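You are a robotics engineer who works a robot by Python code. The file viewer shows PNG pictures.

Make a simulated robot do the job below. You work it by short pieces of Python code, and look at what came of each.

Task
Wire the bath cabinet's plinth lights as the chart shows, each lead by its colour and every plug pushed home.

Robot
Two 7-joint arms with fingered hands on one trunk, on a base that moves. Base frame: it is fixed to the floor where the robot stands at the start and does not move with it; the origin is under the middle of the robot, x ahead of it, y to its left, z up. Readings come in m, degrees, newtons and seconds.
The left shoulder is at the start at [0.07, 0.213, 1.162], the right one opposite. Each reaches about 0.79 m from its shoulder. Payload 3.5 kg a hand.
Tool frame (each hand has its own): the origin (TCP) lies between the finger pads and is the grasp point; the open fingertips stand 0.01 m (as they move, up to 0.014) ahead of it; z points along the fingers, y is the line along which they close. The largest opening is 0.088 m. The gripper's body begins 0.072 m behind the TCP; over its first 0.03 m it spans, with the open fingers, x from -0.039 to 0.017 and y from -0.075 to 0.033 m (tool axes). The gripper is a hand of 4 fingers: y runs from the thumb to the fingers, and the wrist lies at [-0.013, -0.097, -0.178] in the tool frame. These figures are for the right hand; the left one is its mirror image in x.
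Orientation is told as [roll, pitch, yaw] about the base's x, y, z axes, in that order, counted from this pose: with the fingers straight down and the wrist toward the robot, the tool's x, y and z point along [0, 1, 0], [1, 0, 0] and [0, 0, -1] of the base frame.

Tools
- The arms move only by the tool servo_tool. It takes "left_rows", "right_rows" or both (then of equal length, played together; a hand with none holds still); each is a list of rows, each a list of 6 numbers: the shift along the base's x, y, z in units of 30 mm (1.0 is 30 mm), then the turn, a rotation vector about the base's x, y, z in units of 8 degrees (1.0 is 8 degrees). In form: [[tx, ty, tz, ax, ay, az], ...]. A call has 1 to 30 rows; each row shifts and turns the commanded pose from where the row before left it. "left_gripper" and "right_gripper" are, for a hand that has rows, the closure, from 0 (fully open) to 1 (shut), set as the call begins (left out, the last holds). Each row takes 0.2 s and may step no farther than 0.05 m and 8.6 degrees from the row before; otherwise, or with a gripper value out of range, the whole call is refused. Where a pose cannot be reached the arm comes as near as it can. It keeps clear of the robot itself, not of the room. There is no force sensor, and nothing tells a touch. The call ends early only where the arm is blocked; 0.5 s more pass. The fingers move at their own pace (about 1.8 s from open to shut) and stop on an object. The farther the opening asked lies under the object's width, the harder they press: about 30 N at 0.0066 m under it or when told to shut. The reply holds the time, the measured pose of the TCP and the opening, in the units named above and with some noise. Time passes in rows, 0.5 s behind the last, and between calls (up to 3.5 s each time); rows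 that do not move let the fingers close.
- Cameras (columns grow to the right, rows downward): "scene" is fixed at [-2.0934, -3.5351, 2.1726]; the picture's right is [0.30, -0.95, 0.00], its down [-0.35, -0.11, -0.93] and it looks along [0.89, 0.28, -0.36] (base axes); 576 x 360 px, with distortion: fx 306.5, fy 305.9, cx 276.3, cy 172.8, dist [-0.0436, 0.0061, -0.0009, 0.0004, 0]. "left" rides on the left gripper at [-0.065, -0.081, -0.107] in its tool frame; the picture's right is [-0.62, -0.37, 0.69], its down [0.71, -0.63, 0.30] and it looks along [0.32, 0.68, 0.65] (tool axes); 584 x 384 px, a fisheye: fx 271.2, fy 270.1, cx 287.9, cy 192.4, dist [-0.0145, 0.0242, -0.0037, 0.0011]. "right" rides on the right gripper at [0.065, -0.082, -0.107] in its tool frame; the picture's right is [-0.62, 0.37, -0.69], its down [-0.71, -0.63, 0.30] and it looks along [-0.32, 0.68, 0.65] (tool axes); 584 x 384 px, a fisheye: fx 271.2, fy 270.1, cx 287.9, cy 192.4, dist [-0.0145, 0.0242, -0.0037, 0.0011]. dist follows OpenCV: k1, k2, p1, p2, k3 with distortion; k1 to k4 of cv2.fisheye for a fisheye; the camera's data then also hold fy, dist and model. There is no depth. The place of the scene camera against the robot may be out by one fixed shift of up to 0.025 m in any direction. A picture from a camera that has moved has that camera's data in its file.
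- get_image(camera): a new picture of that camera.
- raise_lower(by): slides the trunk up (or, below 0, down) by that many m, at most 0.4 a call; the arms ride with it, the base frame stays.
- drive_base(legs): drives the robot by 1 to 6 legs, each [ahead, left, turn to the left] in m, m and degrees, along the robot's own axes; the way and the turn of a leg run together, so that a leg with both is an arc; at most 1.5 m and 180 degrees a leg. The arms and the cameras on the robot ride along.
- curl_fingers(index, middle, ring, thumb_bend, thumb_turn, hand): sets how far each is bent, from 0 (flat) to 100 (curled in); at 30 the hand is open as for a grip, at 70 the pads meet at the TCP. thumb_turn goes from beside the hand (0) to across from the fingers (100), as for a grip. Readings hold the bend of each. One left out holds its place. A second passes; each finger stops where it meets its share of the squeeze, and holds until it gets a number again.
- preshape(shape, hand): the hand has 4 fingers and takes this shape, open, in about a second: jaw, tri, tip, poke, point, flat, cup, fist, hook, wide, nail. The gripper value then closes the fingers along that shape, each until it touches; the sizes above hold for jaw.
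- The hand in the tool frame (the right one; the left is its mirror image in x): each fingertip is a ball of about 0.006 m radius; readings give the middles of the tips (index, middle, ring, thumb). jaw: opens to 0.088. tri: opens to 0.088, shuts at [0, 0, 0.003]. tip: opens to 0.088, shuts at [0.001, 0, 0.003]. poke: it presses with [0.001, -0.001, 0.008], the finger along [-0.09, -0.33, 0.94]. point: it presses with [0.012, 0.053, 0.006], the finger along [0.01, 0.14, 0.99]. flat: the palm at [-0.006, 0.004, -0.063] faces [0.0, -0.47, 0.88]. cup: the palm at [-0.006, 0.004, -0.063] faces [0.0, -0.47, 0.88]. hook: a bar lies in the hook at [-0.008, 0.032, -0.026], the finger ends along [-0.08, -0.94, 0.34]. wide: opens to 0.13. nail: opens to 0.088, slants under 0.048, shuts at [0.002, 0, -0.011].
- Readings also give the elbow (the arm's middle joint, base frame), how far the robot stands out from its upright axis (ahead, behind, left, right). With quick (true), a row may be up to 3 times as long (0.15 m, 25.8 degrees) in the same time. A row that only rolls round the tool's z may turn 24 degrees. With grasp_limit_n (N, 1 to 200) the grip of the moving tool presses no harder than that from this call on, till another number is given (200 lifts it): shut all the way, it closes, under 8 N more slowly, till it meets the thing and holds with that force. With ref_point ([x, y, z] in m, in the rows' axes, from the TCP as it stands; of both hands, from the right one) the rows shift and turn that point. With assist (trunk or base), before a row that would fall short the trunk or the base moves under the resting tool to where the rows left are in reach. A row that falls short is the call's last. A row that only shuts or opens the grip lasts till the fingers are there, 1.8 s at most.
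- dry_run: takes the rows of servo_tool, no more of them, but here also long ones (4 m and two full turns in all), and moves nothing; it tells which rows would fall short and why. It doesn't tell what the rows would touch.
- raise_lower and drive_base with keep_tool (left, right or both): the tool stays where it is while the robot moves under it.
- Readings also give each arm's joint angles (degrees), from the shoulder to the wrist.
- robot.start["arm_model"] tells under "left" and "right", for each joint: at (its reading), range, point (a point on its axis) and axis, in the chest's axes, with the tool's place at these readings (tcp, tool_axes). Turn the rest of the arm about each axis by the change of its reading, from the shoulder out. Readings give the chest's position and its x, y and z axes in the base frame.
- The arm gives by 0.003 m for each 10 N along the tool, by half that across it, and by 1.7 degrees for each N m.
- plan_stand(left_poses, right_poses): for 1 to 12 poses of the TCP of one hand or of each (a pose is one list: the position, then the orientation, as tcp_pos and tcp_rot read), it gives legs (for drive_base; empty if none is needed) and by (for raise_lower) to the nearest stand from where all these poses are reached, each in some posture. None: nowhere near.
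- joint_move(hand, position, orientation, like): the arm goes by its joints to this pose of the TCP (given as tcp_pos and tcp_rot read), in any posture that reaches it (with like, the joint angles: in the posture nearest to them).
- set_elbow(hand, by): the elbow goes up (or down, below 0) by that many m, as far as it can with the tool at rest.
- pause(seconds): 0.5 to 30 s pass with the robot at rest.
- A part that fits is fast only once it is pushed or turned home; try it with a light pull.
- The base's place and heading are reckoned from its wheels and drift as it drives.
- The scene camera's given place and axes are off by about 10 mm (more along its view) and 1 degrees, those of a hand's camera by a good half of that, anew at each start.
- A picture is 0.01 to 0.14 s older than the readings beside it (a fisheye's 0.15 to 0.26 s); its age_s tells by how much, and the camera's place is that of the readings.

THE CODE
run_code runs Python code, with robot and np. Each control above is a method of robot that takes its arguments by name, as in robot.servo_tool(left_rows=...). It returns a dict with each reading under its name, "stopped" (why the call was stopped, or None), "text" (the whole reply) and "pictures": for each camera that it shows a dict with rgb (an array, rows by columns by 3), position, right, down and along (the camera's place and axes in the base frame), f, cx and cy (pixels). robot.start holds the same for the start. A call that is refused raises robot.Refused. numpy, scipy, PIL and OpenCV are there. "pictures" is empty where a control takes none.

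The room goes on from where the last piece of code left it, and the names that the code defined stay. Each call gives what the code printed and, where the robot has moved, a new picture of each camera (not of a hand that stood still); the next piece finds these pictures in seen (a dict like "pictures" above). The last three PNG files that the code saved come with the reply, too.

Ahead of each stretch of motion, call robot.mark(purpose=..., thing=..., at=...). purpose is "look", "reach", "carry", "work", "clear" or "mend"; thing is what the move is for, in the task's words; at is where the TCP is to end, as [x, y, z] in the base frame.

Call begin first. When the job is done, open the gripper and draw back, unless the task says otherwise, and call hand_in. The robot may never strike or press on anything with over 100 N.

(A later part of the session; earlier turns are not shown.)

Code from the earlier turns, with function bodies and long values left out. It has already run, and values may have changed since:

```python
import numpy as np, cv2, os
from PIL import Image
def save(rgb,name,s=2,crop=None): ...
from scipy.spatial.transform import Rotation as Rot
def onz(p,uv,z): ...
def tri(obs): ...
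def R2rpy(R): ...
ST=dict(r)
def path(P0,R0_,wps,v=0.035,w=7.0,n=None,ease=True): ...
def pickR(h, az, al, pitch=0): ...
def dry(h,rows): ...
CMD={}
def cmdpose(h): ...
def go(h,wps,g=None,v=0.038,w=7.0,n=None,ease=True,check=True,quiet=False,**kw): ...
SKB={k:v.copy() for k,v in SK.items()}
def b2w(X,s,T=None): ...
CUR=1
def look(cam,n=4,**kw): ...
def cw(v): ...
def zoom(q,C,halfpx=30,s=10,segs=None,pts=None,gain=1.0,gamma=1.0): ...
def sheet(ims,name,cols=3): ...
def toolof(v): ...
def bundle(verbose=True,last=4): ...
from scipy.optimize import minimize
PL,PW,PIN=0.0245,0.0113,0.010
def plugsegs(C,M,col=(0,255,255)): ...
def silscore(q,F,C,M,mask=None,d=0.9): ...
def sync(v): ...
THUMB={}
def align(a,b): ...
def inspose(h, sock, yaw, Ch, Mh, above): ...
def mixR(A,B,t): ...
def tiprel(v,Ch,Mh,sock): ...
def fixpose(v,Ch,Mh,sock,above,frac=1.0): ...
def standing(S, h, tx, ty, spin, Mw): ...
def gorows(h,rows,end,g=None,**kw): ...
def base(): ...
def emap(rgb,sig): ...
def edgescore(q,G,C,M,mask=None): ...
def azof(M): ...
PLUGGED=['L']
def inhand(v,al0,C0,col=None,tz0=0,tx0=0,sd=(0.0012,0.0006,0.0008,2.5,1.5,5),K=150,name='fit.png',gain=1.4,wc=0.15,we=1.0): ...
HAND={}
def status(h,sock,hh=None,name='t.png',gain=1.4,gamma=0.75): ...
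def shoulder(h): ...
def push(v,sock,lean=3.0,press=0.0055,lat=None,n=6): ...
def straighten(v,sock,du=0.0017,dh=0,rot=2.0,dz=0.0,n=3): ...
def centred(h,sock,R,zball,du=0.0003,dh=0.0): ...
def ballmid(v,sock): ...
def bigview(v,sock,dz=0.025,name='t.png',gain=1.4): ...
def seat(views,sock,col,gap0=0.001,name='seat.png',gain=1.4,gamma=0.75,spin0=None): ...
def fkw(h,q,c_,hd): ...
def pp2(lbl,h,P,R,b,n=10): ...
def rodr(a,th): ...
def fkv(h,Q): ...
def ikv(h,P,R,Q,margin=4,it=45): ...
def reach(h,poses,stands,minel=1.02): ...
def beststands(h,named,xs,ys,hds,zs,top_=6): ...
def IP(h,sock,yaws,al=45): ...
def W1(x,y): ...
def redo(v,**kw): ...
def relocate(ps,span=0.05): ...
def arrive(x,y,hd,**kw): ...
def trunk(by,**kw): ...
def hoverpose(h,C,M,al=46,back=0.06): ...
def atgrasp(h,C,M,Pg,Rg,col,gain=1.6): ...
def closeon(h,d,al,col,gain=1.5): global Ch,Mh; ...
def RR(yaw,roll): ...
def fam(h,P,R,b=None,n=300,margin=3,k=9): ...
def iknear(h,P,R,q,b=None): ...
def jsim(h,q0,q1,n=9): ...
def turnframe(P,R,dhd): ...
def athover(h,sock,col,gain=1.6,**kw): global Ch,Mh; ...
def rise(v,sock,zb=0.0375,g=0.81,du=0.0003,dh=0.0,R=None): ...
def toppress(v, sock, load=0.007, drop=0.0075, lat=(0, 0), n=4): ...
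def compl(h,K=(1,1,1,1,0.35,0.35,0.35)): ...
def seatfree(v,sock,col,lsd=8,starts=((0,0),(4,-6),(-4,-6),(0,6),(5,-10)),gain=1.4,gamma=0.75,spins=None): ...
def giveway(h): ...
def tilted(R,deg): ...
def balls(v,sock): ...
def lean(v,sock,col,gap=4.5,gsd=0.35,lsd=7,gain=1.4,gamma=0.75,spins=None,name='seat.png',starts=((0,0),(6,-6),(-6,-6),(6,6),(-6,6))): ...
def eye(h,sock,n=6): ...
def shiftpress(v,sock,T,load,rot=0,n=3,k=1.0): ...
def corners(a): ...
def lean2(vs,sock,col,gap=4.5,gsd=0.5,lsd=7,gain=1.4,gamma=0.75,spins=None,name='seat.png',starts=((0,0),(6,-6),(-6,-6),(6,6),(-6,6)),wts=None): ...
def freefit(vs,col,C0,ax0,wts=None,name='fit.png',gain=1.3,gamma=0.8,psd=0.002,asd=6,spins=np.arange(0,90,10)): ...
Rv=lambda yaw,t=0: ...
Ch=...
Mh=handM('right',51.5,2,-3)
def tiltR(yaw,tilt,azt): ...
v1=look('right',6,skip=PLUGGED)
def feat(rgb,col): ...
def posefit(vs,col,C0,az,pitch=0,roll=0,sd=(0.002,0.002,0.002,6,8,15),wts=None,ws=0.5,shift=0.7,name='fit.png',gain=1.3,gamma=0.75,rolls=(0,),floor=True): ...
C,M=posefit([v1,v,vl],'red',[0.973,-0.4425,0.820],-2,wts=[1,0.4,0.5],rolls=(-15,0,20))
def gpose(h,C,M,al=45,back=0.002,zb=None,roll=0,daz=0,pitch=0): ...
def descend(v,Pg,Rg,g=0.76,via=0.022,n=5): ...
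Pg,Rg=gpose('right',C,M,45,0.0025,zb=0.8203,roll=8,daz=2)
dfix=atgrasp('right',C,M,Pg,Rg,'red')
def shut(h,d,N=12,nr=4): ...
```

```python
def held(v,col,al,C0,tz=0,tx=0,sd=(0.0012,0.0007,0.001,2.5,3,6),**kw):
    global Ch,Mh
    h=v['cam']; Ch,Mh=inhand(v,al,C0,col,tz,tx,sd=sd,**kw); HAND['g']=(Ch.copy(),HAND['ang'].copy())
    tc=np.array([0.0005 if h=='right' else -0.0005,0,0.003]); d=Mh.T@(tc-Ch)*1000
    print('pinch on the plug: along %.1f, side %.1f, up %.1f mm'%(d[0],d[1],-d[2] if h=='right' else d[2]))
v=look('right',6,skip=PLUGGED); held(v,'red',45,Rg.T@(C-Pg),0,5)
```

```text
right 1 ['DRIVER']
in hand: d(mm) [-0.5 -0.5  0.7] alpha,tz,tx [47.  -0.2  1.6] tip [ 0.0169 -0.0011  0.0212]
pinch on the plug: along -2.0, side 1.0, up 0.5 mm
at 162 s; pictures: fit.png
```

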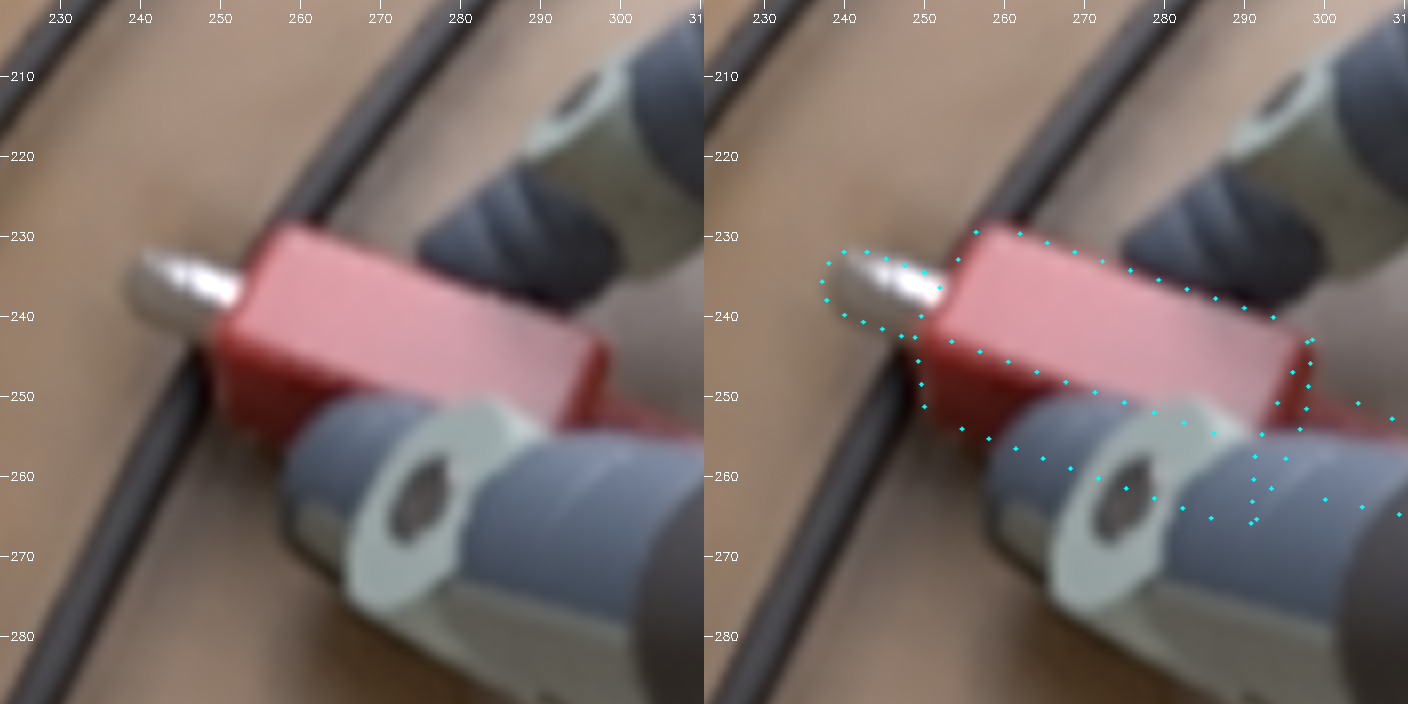

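```python
P0,R0_=CMD['right']; Ph,Rh=inspose('right','DRIVER',-70,Ch,Mh,0.009)
robot.mark(purpose='carry',thing='red plug to DRIVER OUT',at=list(map(float,Ph)))
wps=[(P0+[-0.004,-0.006,0.03],R0_),(np.array([0.945,-0.49,0.91]),mixR(R0_,Rh,0.15)),(np.array([0.905,-0.56,0.955]),mixR(R0_,Rh,0.42))]
go('right',wps,v=0.025,w=6); print(ST['right_fingertips'])
```

```text
right 10 rows; stopped None pos [ 0.9064 -0.5591  0.955 ] err mm [1.4 0.9 0. ] rot err [0.1 0.1 0.1] w 0.0078 q [129.0, 23.6, -29.8, 62.7, 42.8, -48.2, 59.0] chest z 1.0746
[[0.0008, 0.0098, 0.0031], [-0.0075, -0.0023, -0.0482], [-0.0205, -0.0041, -0.0548], [0.0008, -0.011, 0.003]]
at 164 s; pictures: scene, right
```

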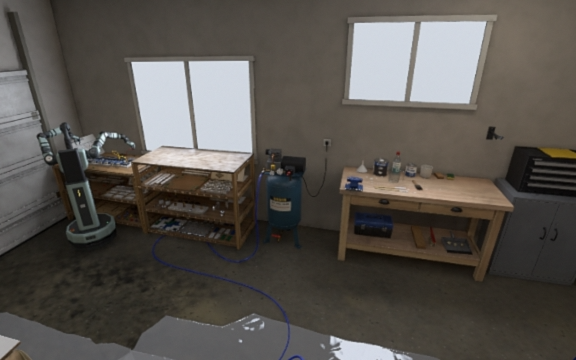

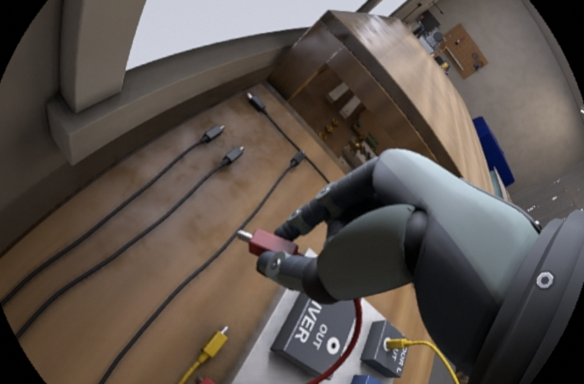

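```python
v=look('right',6,skip=PLUGGED); vl=look('left',8,skip=PLUGGED); bundle(verbose=False)
save(vl['rgb'],'b.png',4,crop=(260,0,480,160)); Cg,ag=HAND['g']; held(v,'red',ag[0],Cg,ag[1],ag[2],sd=(0.0012,0.0007,0.001,5,4,8))
```

```text
right 1 ['DRIVER']
left 11 ['DOORR', 'E', 'D', 'COUT', 'DIMMER', 'R', 'DIM', '4', '3', '2', '1']
in hand: d(mm) [0.6 0.4 0.5] alpha,tz,tx [45.1  1.7 -0.8] tip [0.0175 0.0001 0.0215]
pinch on the plug: along -2.6, side 0.7, up 1.0 mm
at 165 s; pictures: b.png, fit.png
```

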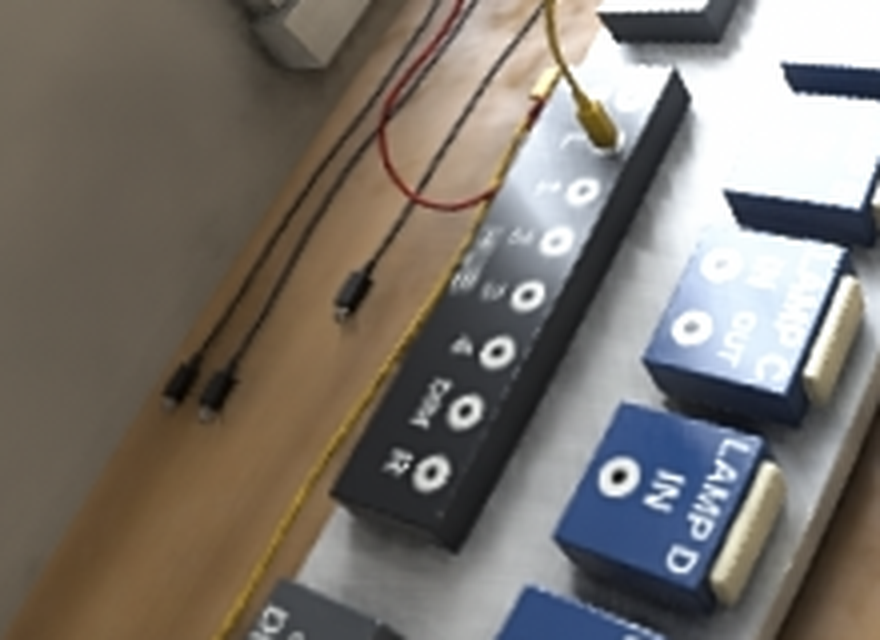

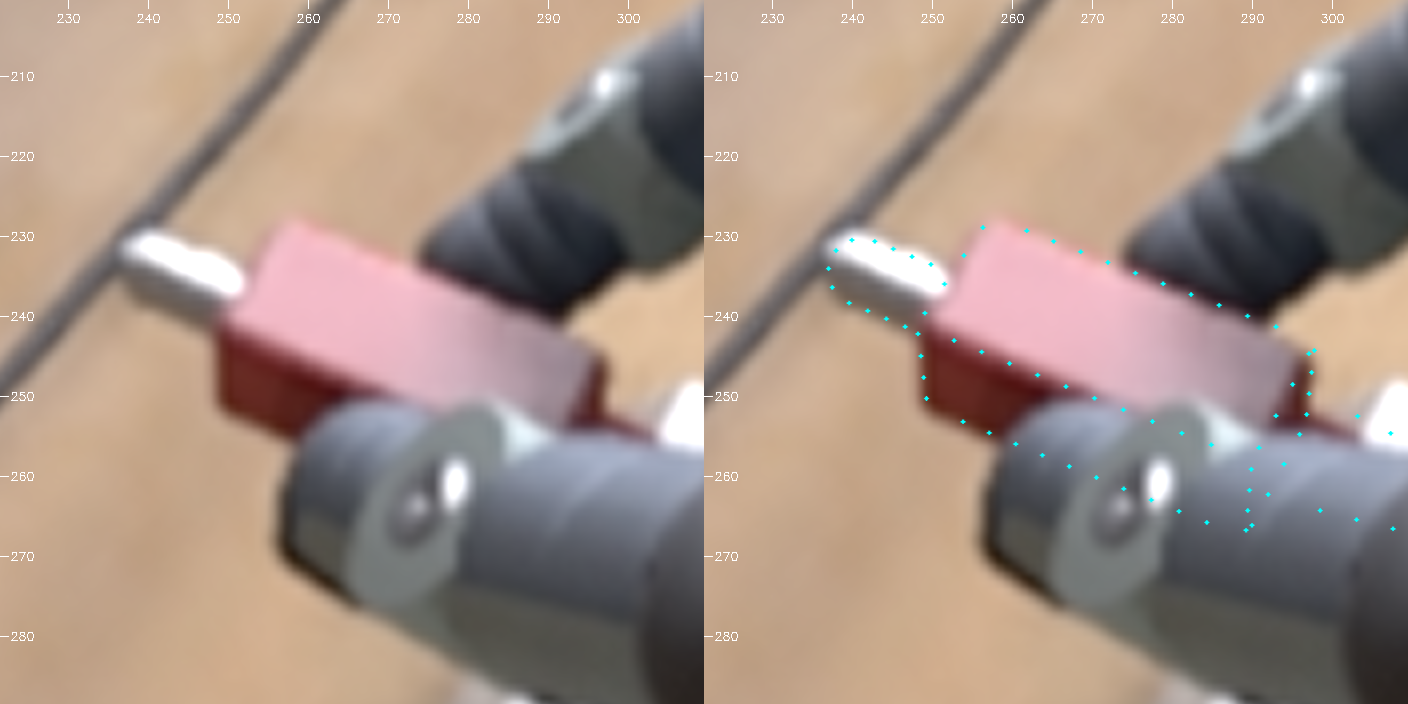

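```python
P0,R0_=CMD['right']; Ph,Rh=inspose('right','IN',118,Ch,Mh,0.009)
print(R2rpy(R0_),np.round(R0_[:,2],2),np.round(Rh[:,2],2))
wA=[(np.array([0.895,-0.575,1.02]),tiltR(-62,5,0)),(np.array([0.885,-0.585,1.035]),tiltR(-10,5,0)),(np.array([0.865,-0.575,1.035]),tiltR(50,8,10)),(np.array([0.835,-0.545,1.015]),tiltR(100,16,22))]
wB=[(np.array([0.80,-0.505,0.965]),mixR(wA[-1][1],Rh,0.8)),(Ph+[0.006,-0.004,0.02],Rh),(Ph,Rh)]
rows=path(P0,R0_,wA+wB,0.035,7.9); print(len(rows),dry('right',rows) if len(rows)<=30 else '')
```

```text
[  8.3568   0.6017 -83.6027] [ 0.14  0.03 -0.99] [ 0.63  0.31 -0.71]
31
at 165 s; pictures: none, as the robot has not moved
```

```python
robot.mark(purpose='carry',thing='red plug to hub IN',at=list(map(float,Ph)))
r=go('right',wA,v=0.03,w=7.5); print(ST['right_fingertips'],ST['right_elbow'])
print(dry('right',path(*CMD['right'],wB)))
```

```text
right 27 rows; stopped None pos [ 0.8353 -0.543   1.0155] err mm [0.3 2.  0.5] rot err [-0.2  0.   0.4] w 0.0079 q [159.9, 55.5, -47.7, 50.8, -76.7, -63.3, -53.8] chest z 1.0766
[[0.0008, 0.0086, 0.0026], [-0.0075, -0.0023, -0.0482], [-0.0205, -0.0041, -0.0548], [0.0008, -0.011, 0.003]] [0.5703, -0.6408, 1.2094]
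every row is in reach
at 171 s; pictures: scene, right
```

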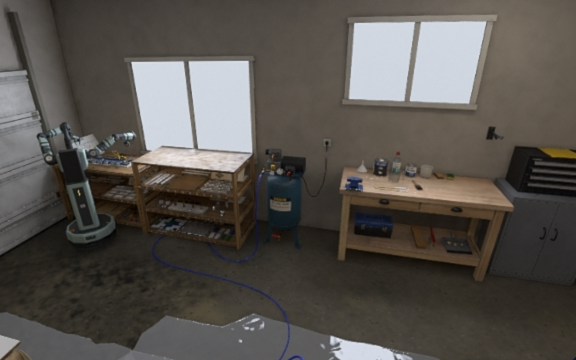

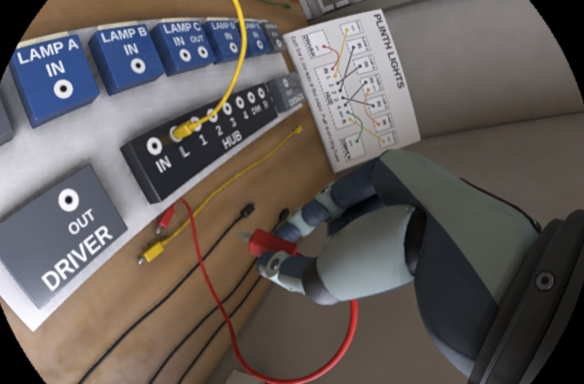

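```python
v=look('right',6,skip=PLUGGED); vl=look('left',8,skip=PLUGGED); bundle(verbose=False)
save(vl['rgb'],'b.png',4,crop=(260,0,480,160)); Cg,ag=HAND['g']; held(v,'red',ag[0],Cg,ag[1],ag[2],sd=(0.0012,0.0007,0.001,5,4,8))
```

```text
right 14 ['E', 'D', 'COUT', 'CIN', 'B', 'A', 'DIMMER', 'R', 'DIM', '4', '3', '2', 'IN', 'DRIVER']
left 10 ['DOORR', 'E', 'D', 'COUT', 'CIN', 'DIMMER', 'R', 'DIM', '4', '3']
in hand: d(mm) [ 0.1 -0.6  0.2] alpha,tz,tx [43.7  2.3  4.1] tip [ 0.0178 -0.0003  0.0214]
pinch on the plug: along -2.6, side 1.2, up 1.4 mm
at 171 s; pictures: b.png, fit.png
```

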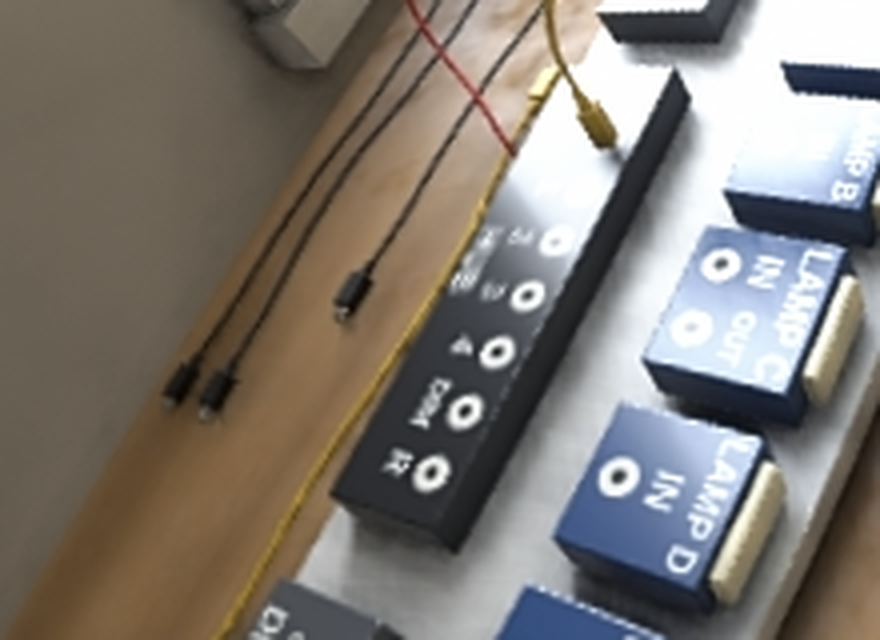

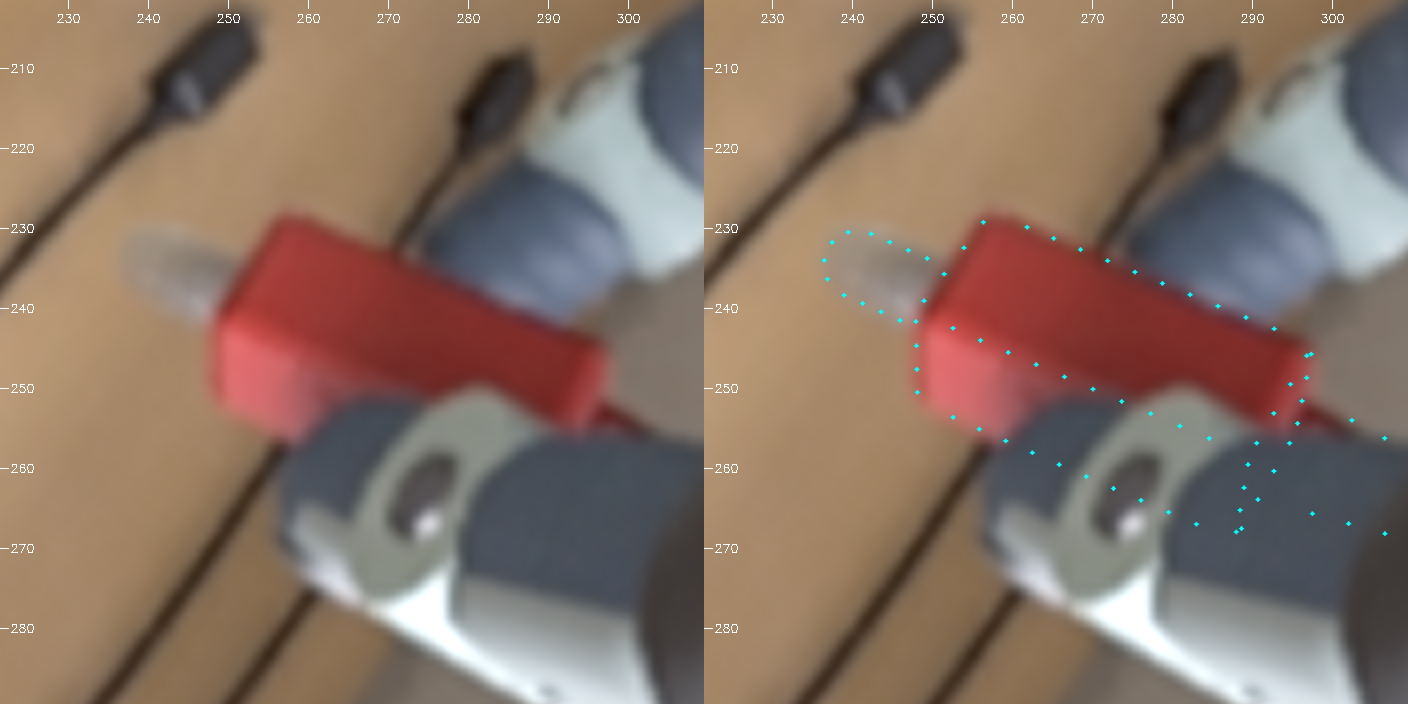

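```python
q=cw(v); Image.fromarray(zoom(q,np.array([175.,222]),45,10,gain=1.4,gamma=0.8)).save('t.png')
for z in (0.818,0.83,0.85): print(z,onz(q,np.array([167,218.]),z),onz(q,np.array([183,200.]),z))
print(onz(q,np.array([152,205.]),0.858),onz(q,np.array([277,122.]),0.858))
ql=cw(vl)
for a_,b_ in (((197,245),(385,35)),((215,295),(377,24)),((232,335),(365,6))):
    best=None
    print(tri([(q,np.array(a_,float)),(ql,np.array(b_,float))]))
```

```text
0.818 [ 0.8414 -0.4793  0.818 ] [ 0.8353 -0.4456  0.818 ]
0.83 [ 0.838  -0.4864  0.83  ] [ 0.8322 -0.4541  0.83  ]
0.85 [ 0.8325 -0.4982  0.85  ] [ 0.8271 -0.4684  0.85  ]
[ 0.8103 -0.5113  0.858 ] [ 0.8044 -0.2247  0.858 ]
(array([ 0.881 , -0.4703,  0.8217]), [array([-8.2, -3.9]), array([-4.7, -0.9])])
(array([ 0.9296, -0.501 ,  0.8344]), [array([-16. ,  -7.4]), array([-8.2, -2.5])])
(array([ 0.9595, -0.5334,  0.8717]), [array([-15.1,  -6.4]), array([-6.7, -2.5])])
at 171 s; pictures: t.png
```

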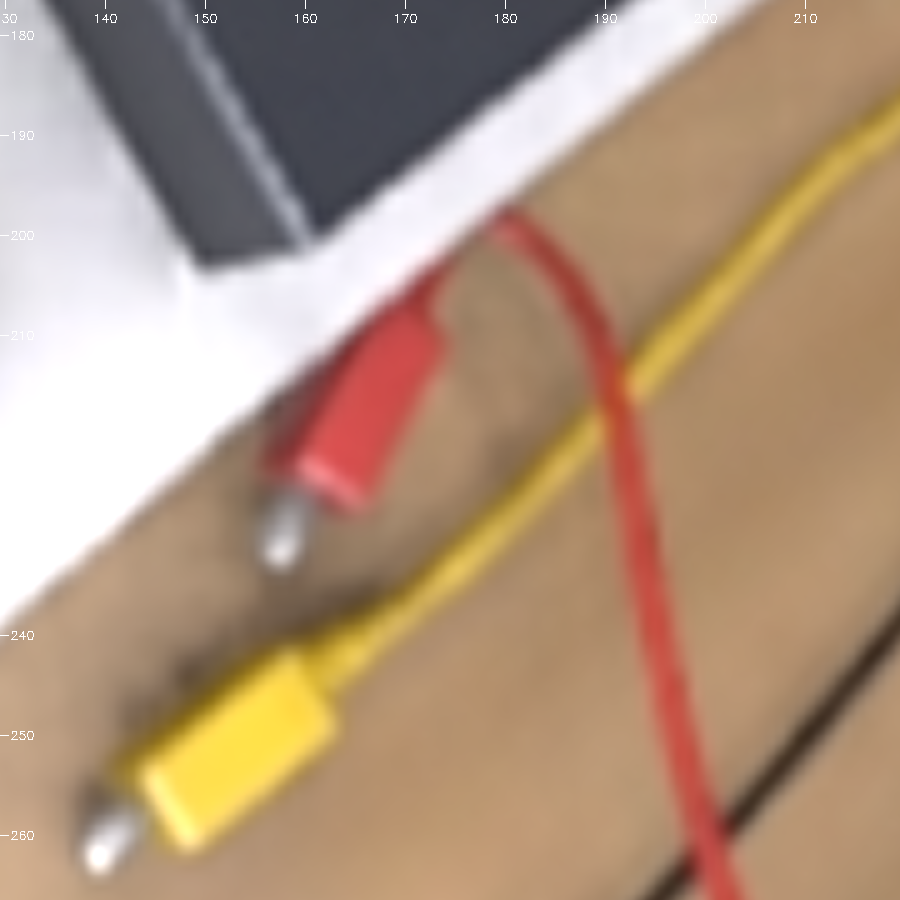

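```python
P0,R0_=CMD['right']; Ph,Rh=inspose('right','IN',116,Ch,Mh,0.009)
w=[(np.array([0.825,-0.505,1.085]),Rh)]
print(dry('right',path(P0,R0_,w+[(Ph+[0.01,-0.004,0.03],Rh),(Ph,Rh)])))
go('right',w,v=0.025,w=6); print(ST['right_elbow'])
```

```text
every row is in reach
right 8 rows; stopped None pos [ 0.8239 -0.5019  1.0863] err mm [-1.1  3.1  1.3] rot err [-0.3  0.1  0.1] w 0.0079 q [169.4, 36.3, -64.7, 77.2, -76.3, -38.5, -93.4] chest z 1.0747
[0.5146, -0.6057, 1.2906]
at 173 s; pictures: scene, right
```

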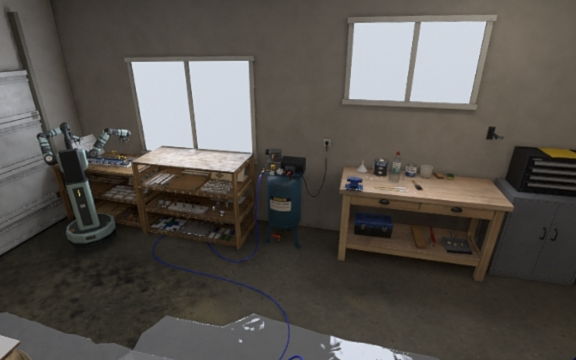

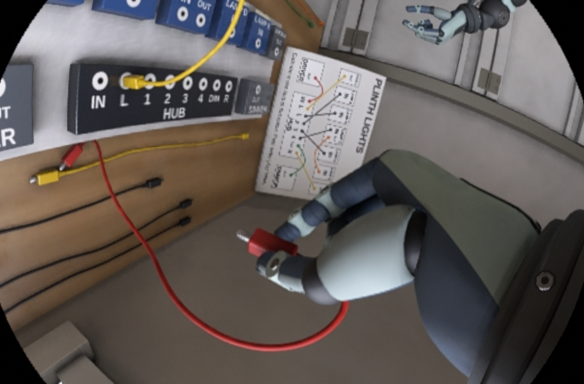

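```python
v=look('right',6,skip=PLUGGED); vl=look('left',8,skip=PLUGGED); bundle(verbose=False)
save(vl['rgb'],'b.png',4,crop=(260,0,480,160)); save(np.clip(v['rgb']*1.3,0,255),'a.png',2)
```

```text
right 11 ['DOORR', 'E', 'COUT', 'CIN', 'DIMMER', 'R', 'DIM', '4', '3', '2', 'IN']
left 10 ['DOORR', 'E', 'D', 'COUT', 'CIN', 'DIMMER', 'R', 'DIM', '4', '3']
at 174 s; pictures: b.png, a.png
```

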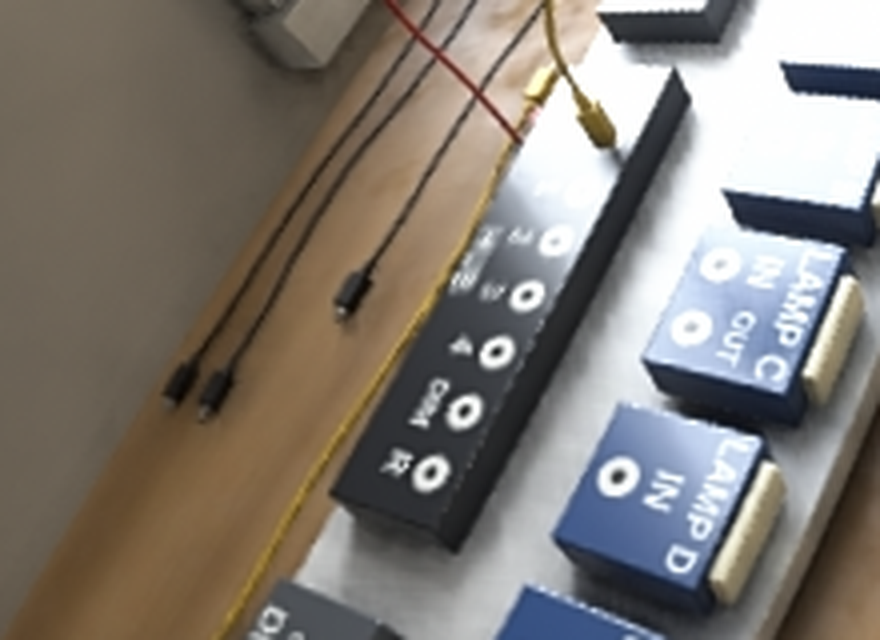

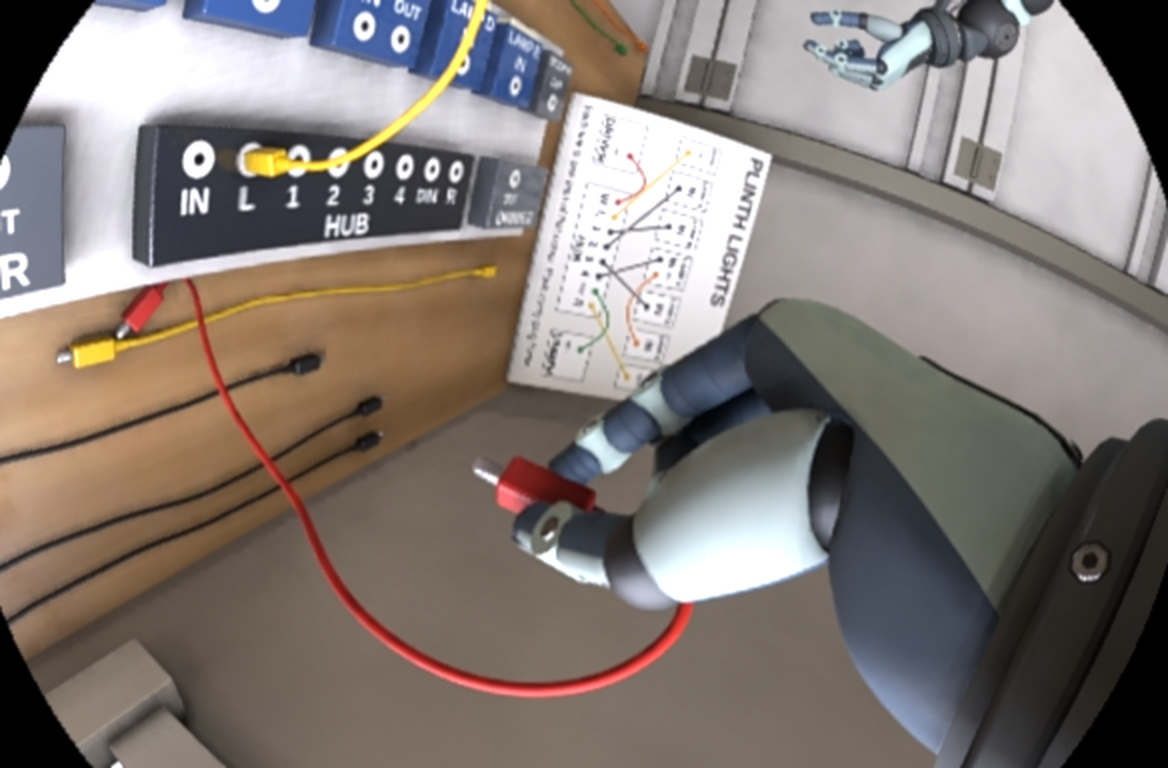

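```python
trunk(0.07)
```

```text
stopped None
left_tcp_pos [0.5135, -0.091, 1.1762]
right_tcp_pos [0.8248, -0.5029, 1.1551]
chest position [0.1433, -0.4007, 1.1444]
at 176 s; pictures: scene, right, left
```

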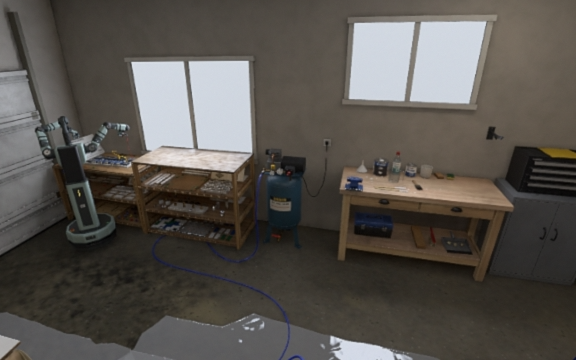

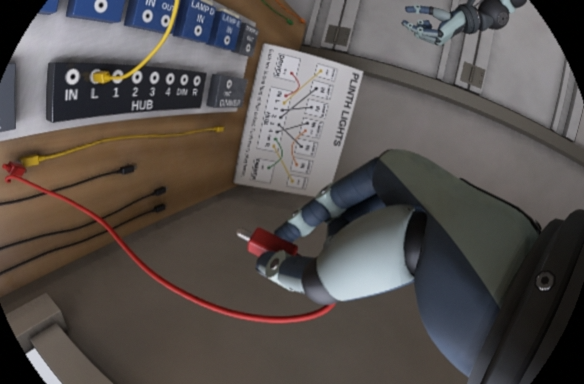

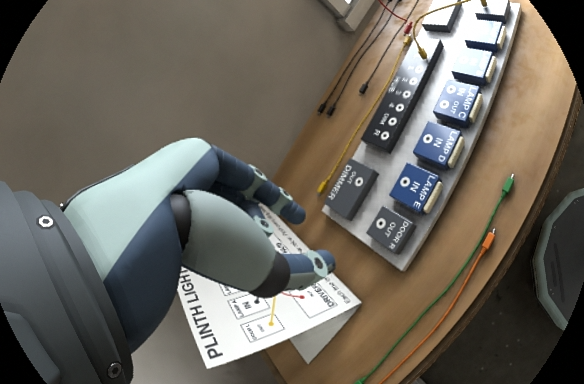

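```python
v=look('right',6,skip=PLUGGED); vl=look('left',8,skip=PLUGGED); bundle(verbose=False)
save(vl['rgb'],'b.png',4,crop=(260,0,480,160)); save(np.clip(v['rgb']*1.3,0,255),'a.png',2); print(ST['right_fingertips'])
```

```text
right 13 ['DOORR', 'E', 'D', 'COUT', 'CIN', 'DIMMER', 'R', 'DIM', '4', '3', '2', '1', 'IN']
left 13 ['DOORR', 'E', 'D', 'COUT', 'CIN', 'B', 'DIMMER', 'R', 'DIM', '4', '3', '2', '1']
[[0.0008, 0.0086, 0.0026], [-0.0075, -0.0023, -0.0482], [-0.0205, -0.0041, -0.0548], [0.0008, -0.011, 0.003]]
at 178 s; pictures: b.png, a.png
```

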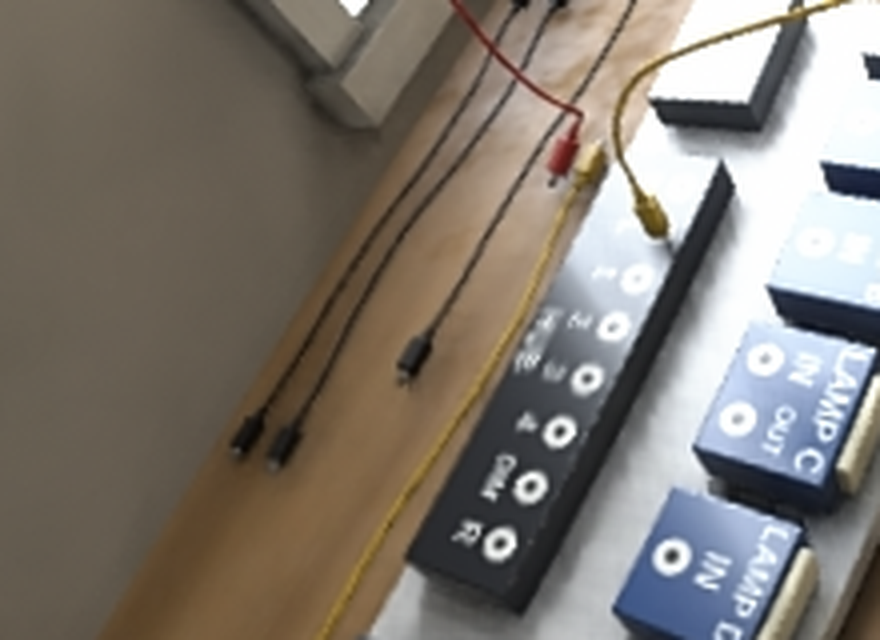

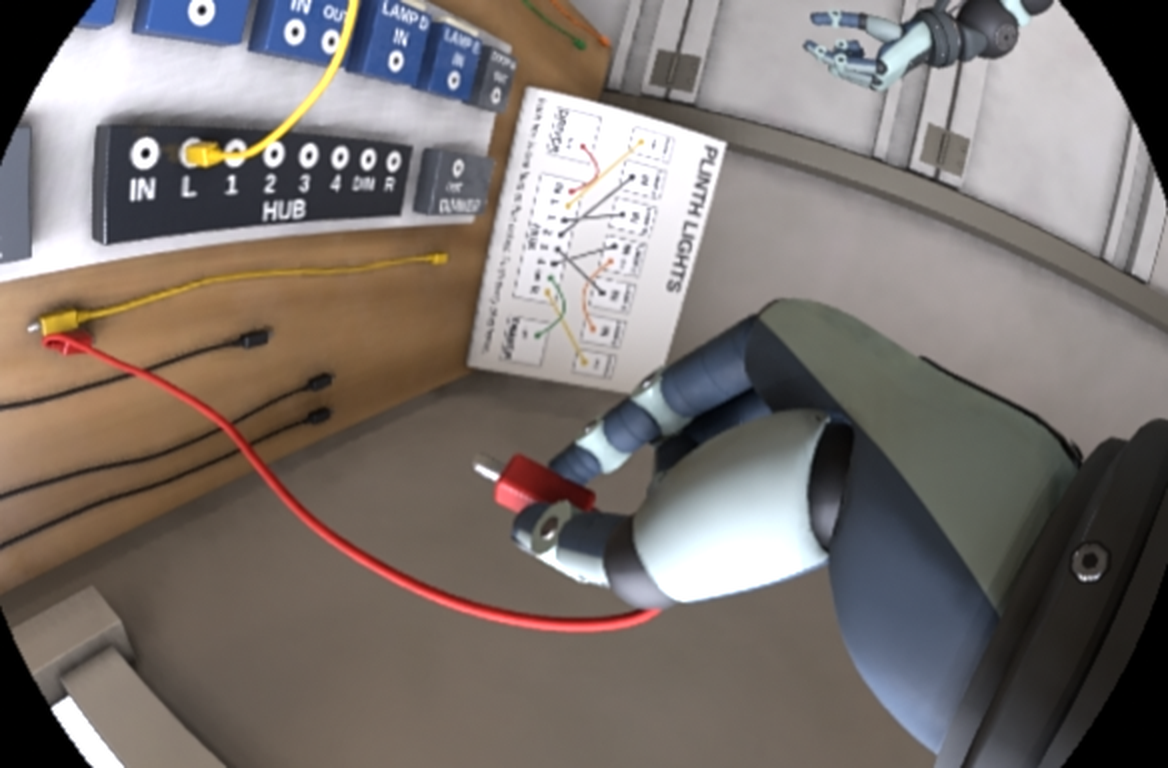

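```python
q=cw(v); ql=cw(vl); print(tri([(q,np.array([35,173.])),(ql,np.array([400.8,38.5]))]))
P0,R0_=cmdpose('right'); Ph,Rh=inspose('right','IN',116,Ch,Mh,0.009)
w=[(np.array([0.878,-0.495,1.14]),Rh),(np.array([0.875,-0.492,1.06]),Rh),(np.array([0.825,-0.487,0.975]),Rh),(Ph+[0.008,-0.002,0.024],Rh),(Ph,Rh)]
go('right',w,v=0.028); print(ST['right_elbow'],ST['right_fingertips'])
```

```text
(array([ 0.8797, -0.5147,  0.8282]), [array([-0.4, -0.6]), array([-0.4, -0. ])])
right 14 rows; stopped None pos [ 0.7559 -0.4758  0.8933] err mm [ 0.2  1.8 -1.4] rot err [ 0.3 -0.1  0.1] w 0.0079 q [141.4, 49.2, -57.2, 106.1, -68.7, -10.4, -141.1] chest z 1.1448
[0.5932, -0.5915, 1.275] [[0.0006, 0.0103, 0.0034], [-0.0075, -0.0023, -0.0482], [-0.0205, -0.0041, -0.0548], [0.0008, -0.011, 0.002]]
at 182 s; pictures: scene, right
```

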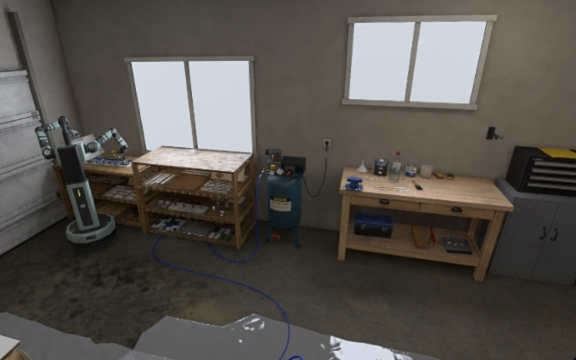

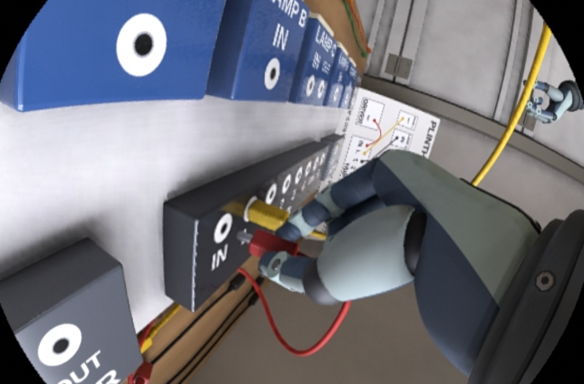

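```python
def hover(h,sock,col,**kw):
    v=look(h,6,skip=PLUGGED); bundle(last=1); Cg,ag=HAND['g']; held(v,col,ag[0],Cg,ag[1],ag[2],sd=(0.0008,0.0005,0.0006,3,2,5),we=0.8,gain=1.6,**kw); tiprel(v,Ch,Mh,sock); balls(v,sock); return v
vl=look('left',8,skip=PLUGGED); vh=hover('right','IN','red'); save(vl['rgb'],'b.png',4,crop=(260,0,480,160))
```

```text
left 12 ['DOORR', 'E', 'D', 'COUT', 'CIN', 'B', 'DIMMER', 'R', 'DIM', '4', '3', '1']
right 10 ['COUT', 'CIN', 'B', 'A', '4', '3', '2', '1', 'IN', 'DRIVER']
('left', [-4.2, 3.9, 0.8], [-0.23, -0.21, 0.2]) ('right', [1.1, -0.3, 3.6], [0.63, -0.56, -0.2]) sd [[0.3, 0.3, 0.4], [0.2, 0.2, 0.3]]
stand 5 [-2.28 -7.21 -1.66] z 0.8582
  right 5 10 rms 0.21 max 0.57 [-0.3 -0.3 -0.6] [0.   0.03 0.04]
in hand: d(mm) [-0.5 -0.3 -0.4] alpha,tz,tx [41.1 -0.4  4.5] tip [ 0.0184 -0.0017  0.02  ]
pinch on the plug: along -2.2, side 1.4, up 1.1 mm
tip - socket (mm) [-0.3  0.3  9. ] axis [-0.02  -0.056 -0.998]
uhz: index [13.2 -0.1 32.9] thumb [-8.1  1.  34.4] mid [ 2.6  0.5 33.7] | tool [ 0.6 10.3  3.4] [  0.8 -11.    2. ] | hand-cmd xyz [ 0.3  2.  -0.5]
at 182 s; pictures: fit.png, b.png
```

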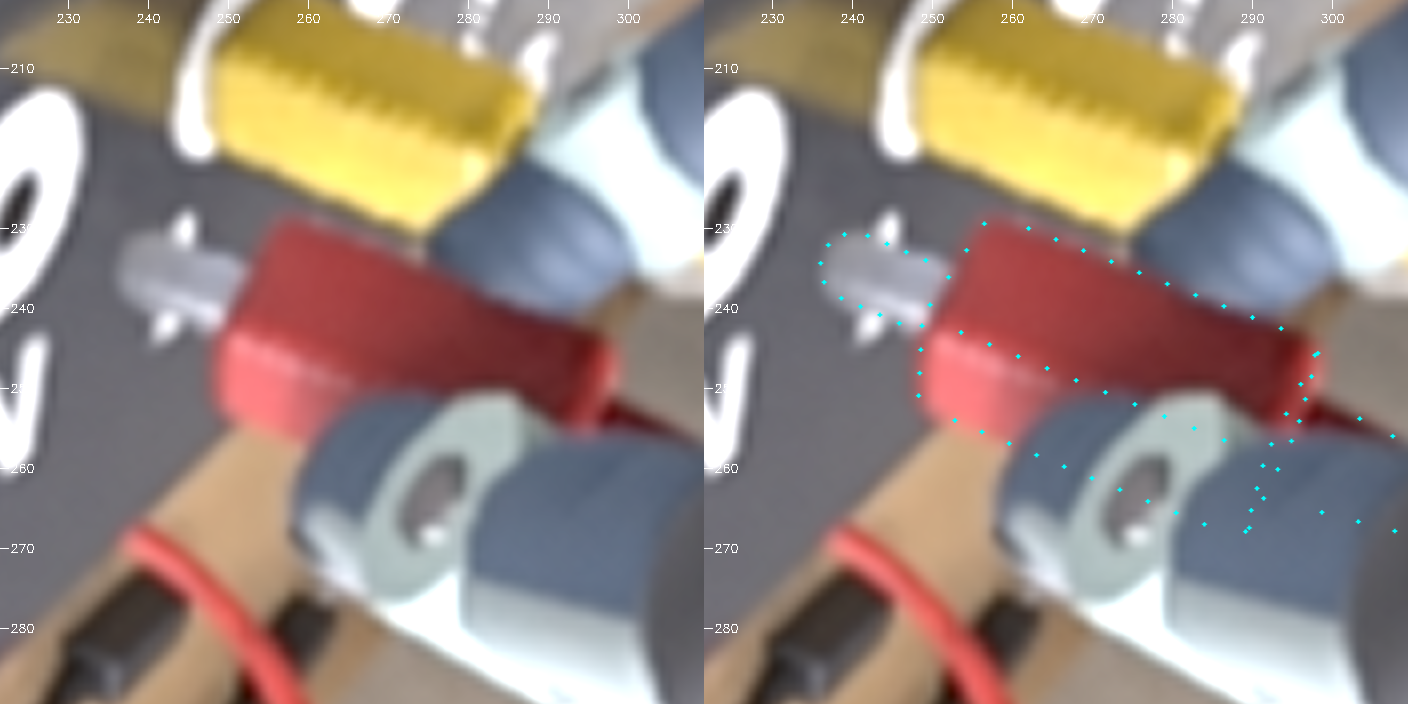

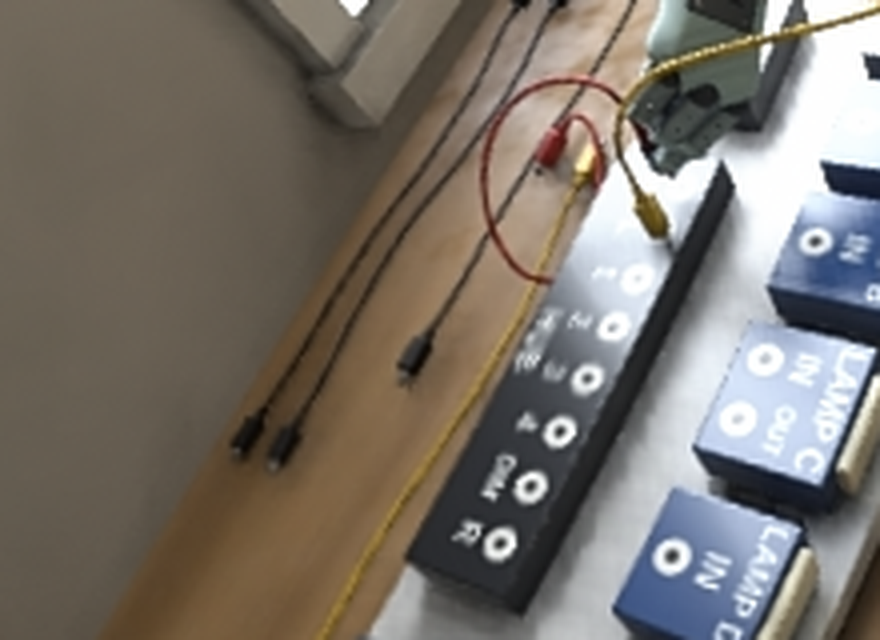

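```python
Ch,Mh=inhand(vh,44,HAND['g'][0]+[0,0.0004,0.0002],'red',1.5,2,sd=(0.0008,0.0003,0.0005,1.0,1.5,4),we=0.8,name=None); tiprel(vh,Ch,Mh,'IN'); HAND['g']=(Ch.copy(),HAND['ang'].copy())
sync(vh); P1,R1_=fixpose(vh,Ch,Mh,'IN',0.003); P2,_=fixpose(vh,Ch,Mh,'IN',-0.005)
robot.mark(purpose='work',thing='push red plug home in hub IN',at=list(map(float,P2-[0,0,0.005])))
go('right',[(P1,R1_),(P2,R1_)],n=5)
```

```text
in hand: d(mm) [-0.3 -0.2 -0. ] alpha,tz,tx [44.   0.8  0.1] tip [ 0.0175 -0.001   0.0208]
tip - socket (mm) [0.5 1.5 9.1] axis [ 0.016 -0.015 -1.   ]
right 5 rows; stopped None pos [ 0.756  -0.4799  0.8821] err mm [ 0.  -2.4  1.9] rot err [-0.5 -0.2  0. ] w 0.0076 q [139.8, 51.7, -55.5, 104.0, -68.4, -11.1, -140.9] chest z 1.1448
at 183 s; pictures: scene, right
```

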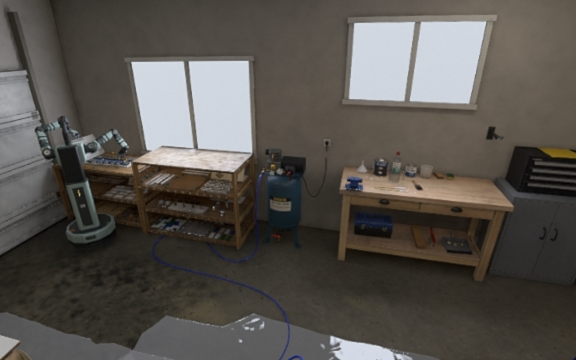

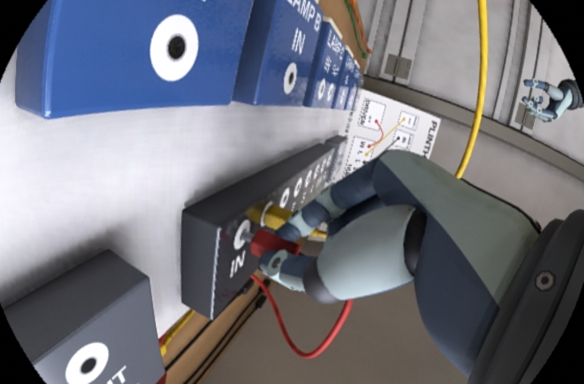

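```python
def ing(h,sock,col,gap=None,gsd=1.5,lsd=3,name='seat.png',gain=1.6,n=8):
    # plug in the socket and in the pinch: fit gap and lean, the thumb masked out
    v=eye(h,sock,n); d=tiprel(v,Ch,Mh,sock); Pt,Rt=toolof(v); q=cw(v); S=b2w(SKB[sock],CUR); m=THUMB[h]
    M0=align(Rt@Mh[:,0],[0,0,-1])@Rt@Mh; r=(S-q['position'])*[1,1,0]; r/=np.linalg.norm(r); c=np.cross([0,0,1],r); c*=np.sign(c@HAND['u'])
    gap=np.clip((PIN+d[2])*1000,0.8,9) if gap is None else gap
    def mk(a):
        l=a[1]*c+a[2]*r; return standing(S+[0,0,-0.003]+c*a[4]*0.0003,a[0]/1000+0.003,l[0],l[1],a[3]*5,M0)
    G=emap(q['rgb'],0.6); F=feat(q['rgb'],col) if col!='black' else None
    def cost(a):
        C,M=mk(a); s=edgescore(q,G,C,M,m)+(0.25*silscore(q,F,C,M,m) if F is not None else 0)
        return -150*s+0.5*(((a[0]-gap)/gsd)**2+(a[1]/7)**2+(a[2]/lsd)**2+(a[3]/2)**2+a[4]**2)
    st=sorted((np.array([g,l,0,s,0.]) for g in np.arange(0.5,9,1) for l in(-8,-4,0,4,8) for s in(-2,0,2)),key=cost)[:3]
    a=min((minimize(cost,a0,method='Nelder-Mead',options=dict(initial_simplex=np.vstack([a0,a0+np.diag([.5,1.5,2,.7,.7])]),xatol=0.03,fatol=0.02,maxfev=500)) for a0 in st),key=lambda s:s.fun).x
    C,M=mk(a); HAND['c'],HAND['r']=c,r
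    print('GAP %.1f lean across (toward index) %.1f along ray %.1f spin %.0f | hand offset across/along mm %.1f %.1f'%(a[0],a[1],a[2],a[3]*5,d@c*1000,d@r*1000))
    sheet([zoom(q,C,44,7,segs=sg,gain=gain,gamma=0.75) for sg in (None,plugsegs(C,M))],name); v['a']=a; v['d']=d
    return v
v=ing('right','IN','red')
```

```text
right 6 ['CIN', 'B', 'A', '2', '1', 'DRIVER']
uhz: index [ 8.3  2.1 22.1] thumb [-9.   1.8 23.4] mid [-0.4  2.  22.7] | tool [1.  8.3 2.5] [ 0.1 -9.   2.1] | hand-cmd xyz [ 0.3 -1.4  2.7]
tip - socket (mm) [ 0.3 -1.5 -2.3] axis [ 0.002 -0.006 -1.   ]
GAP 8.4 lean across (toward index) -2.2 along ray -2.6 spin 6 | hand offset across/along mm -1.0 -1.2
at 183 s; pictures: seat.png
```

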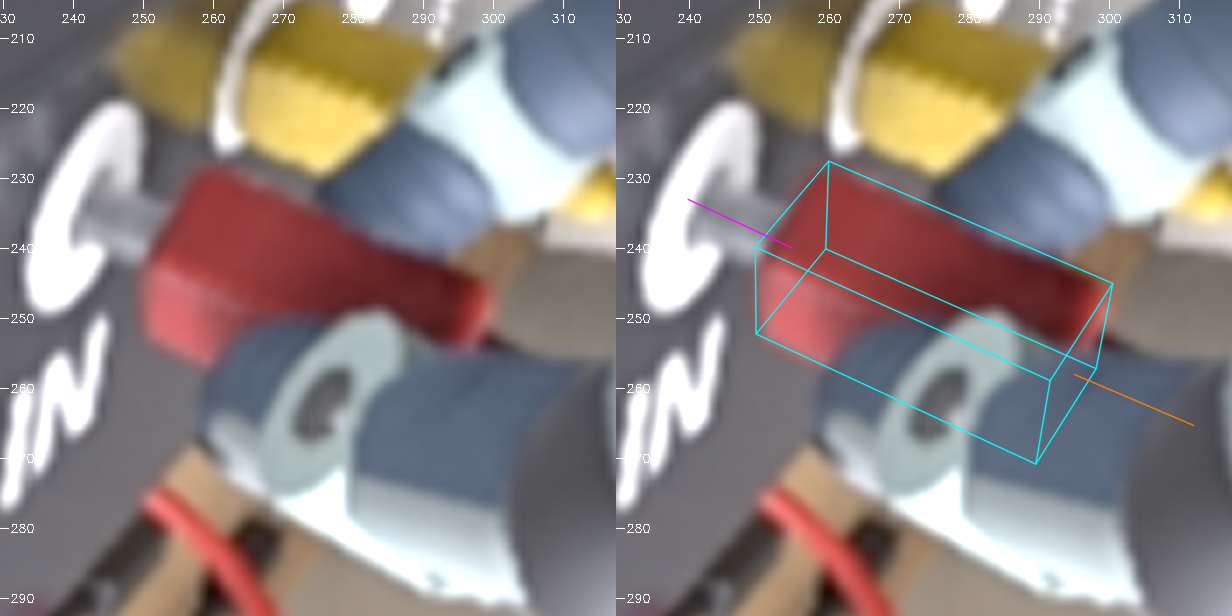

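```python
P0,R0_=CMD['right']
go('right',[(P0+np.array([-0.0003,0.0015,0.0]),R0_),(P0+np.array([-0.0006,0.001,-0.0035]),R0_)],n=3,ease=False); print(np.round(giveway('right'),2))
```

```text
right 3 rows; stopped None pos [ 0.755  -0.4767  0.8787] err mm [-0.4 -0.2  2. ] rot err [-0.4 -0.4  0.1] w 0.0075 q [139.3, 52.0, -54.8, 104.2, -68.1, -10.7, -141.5] chest z 1.1448
[0.51 0.78 1.  ]
at 185 s; pictures: scene
```

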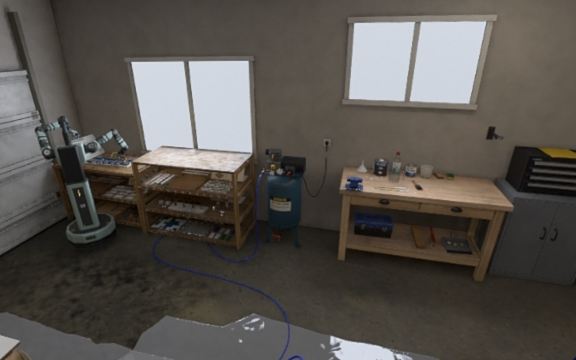

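```python
v=ing('right','IN','red')
```

```text
right 4 ['B', 'A', '2', '1']
uhz: index [10.6  2.9 19.6] thumb [-6.6  1.3 22.9] mid [ 2.   2.1 21.2] | tool [1.  8.3 2.5] [-2.3 -9.   1.6] | hand-cmd xyz [-0.8 -0.5  3.7]
tip - socket (mm) [-1.4  0.3 -4.8] axis [ 0.006 -0.004 -1.   ]
GAP 6.7 lean across (toward index) 3.0 along ray 1.3 spin -7 | hand offset across/along mm 1.3 -0.5
at 185 s; pictures: seat.png
```

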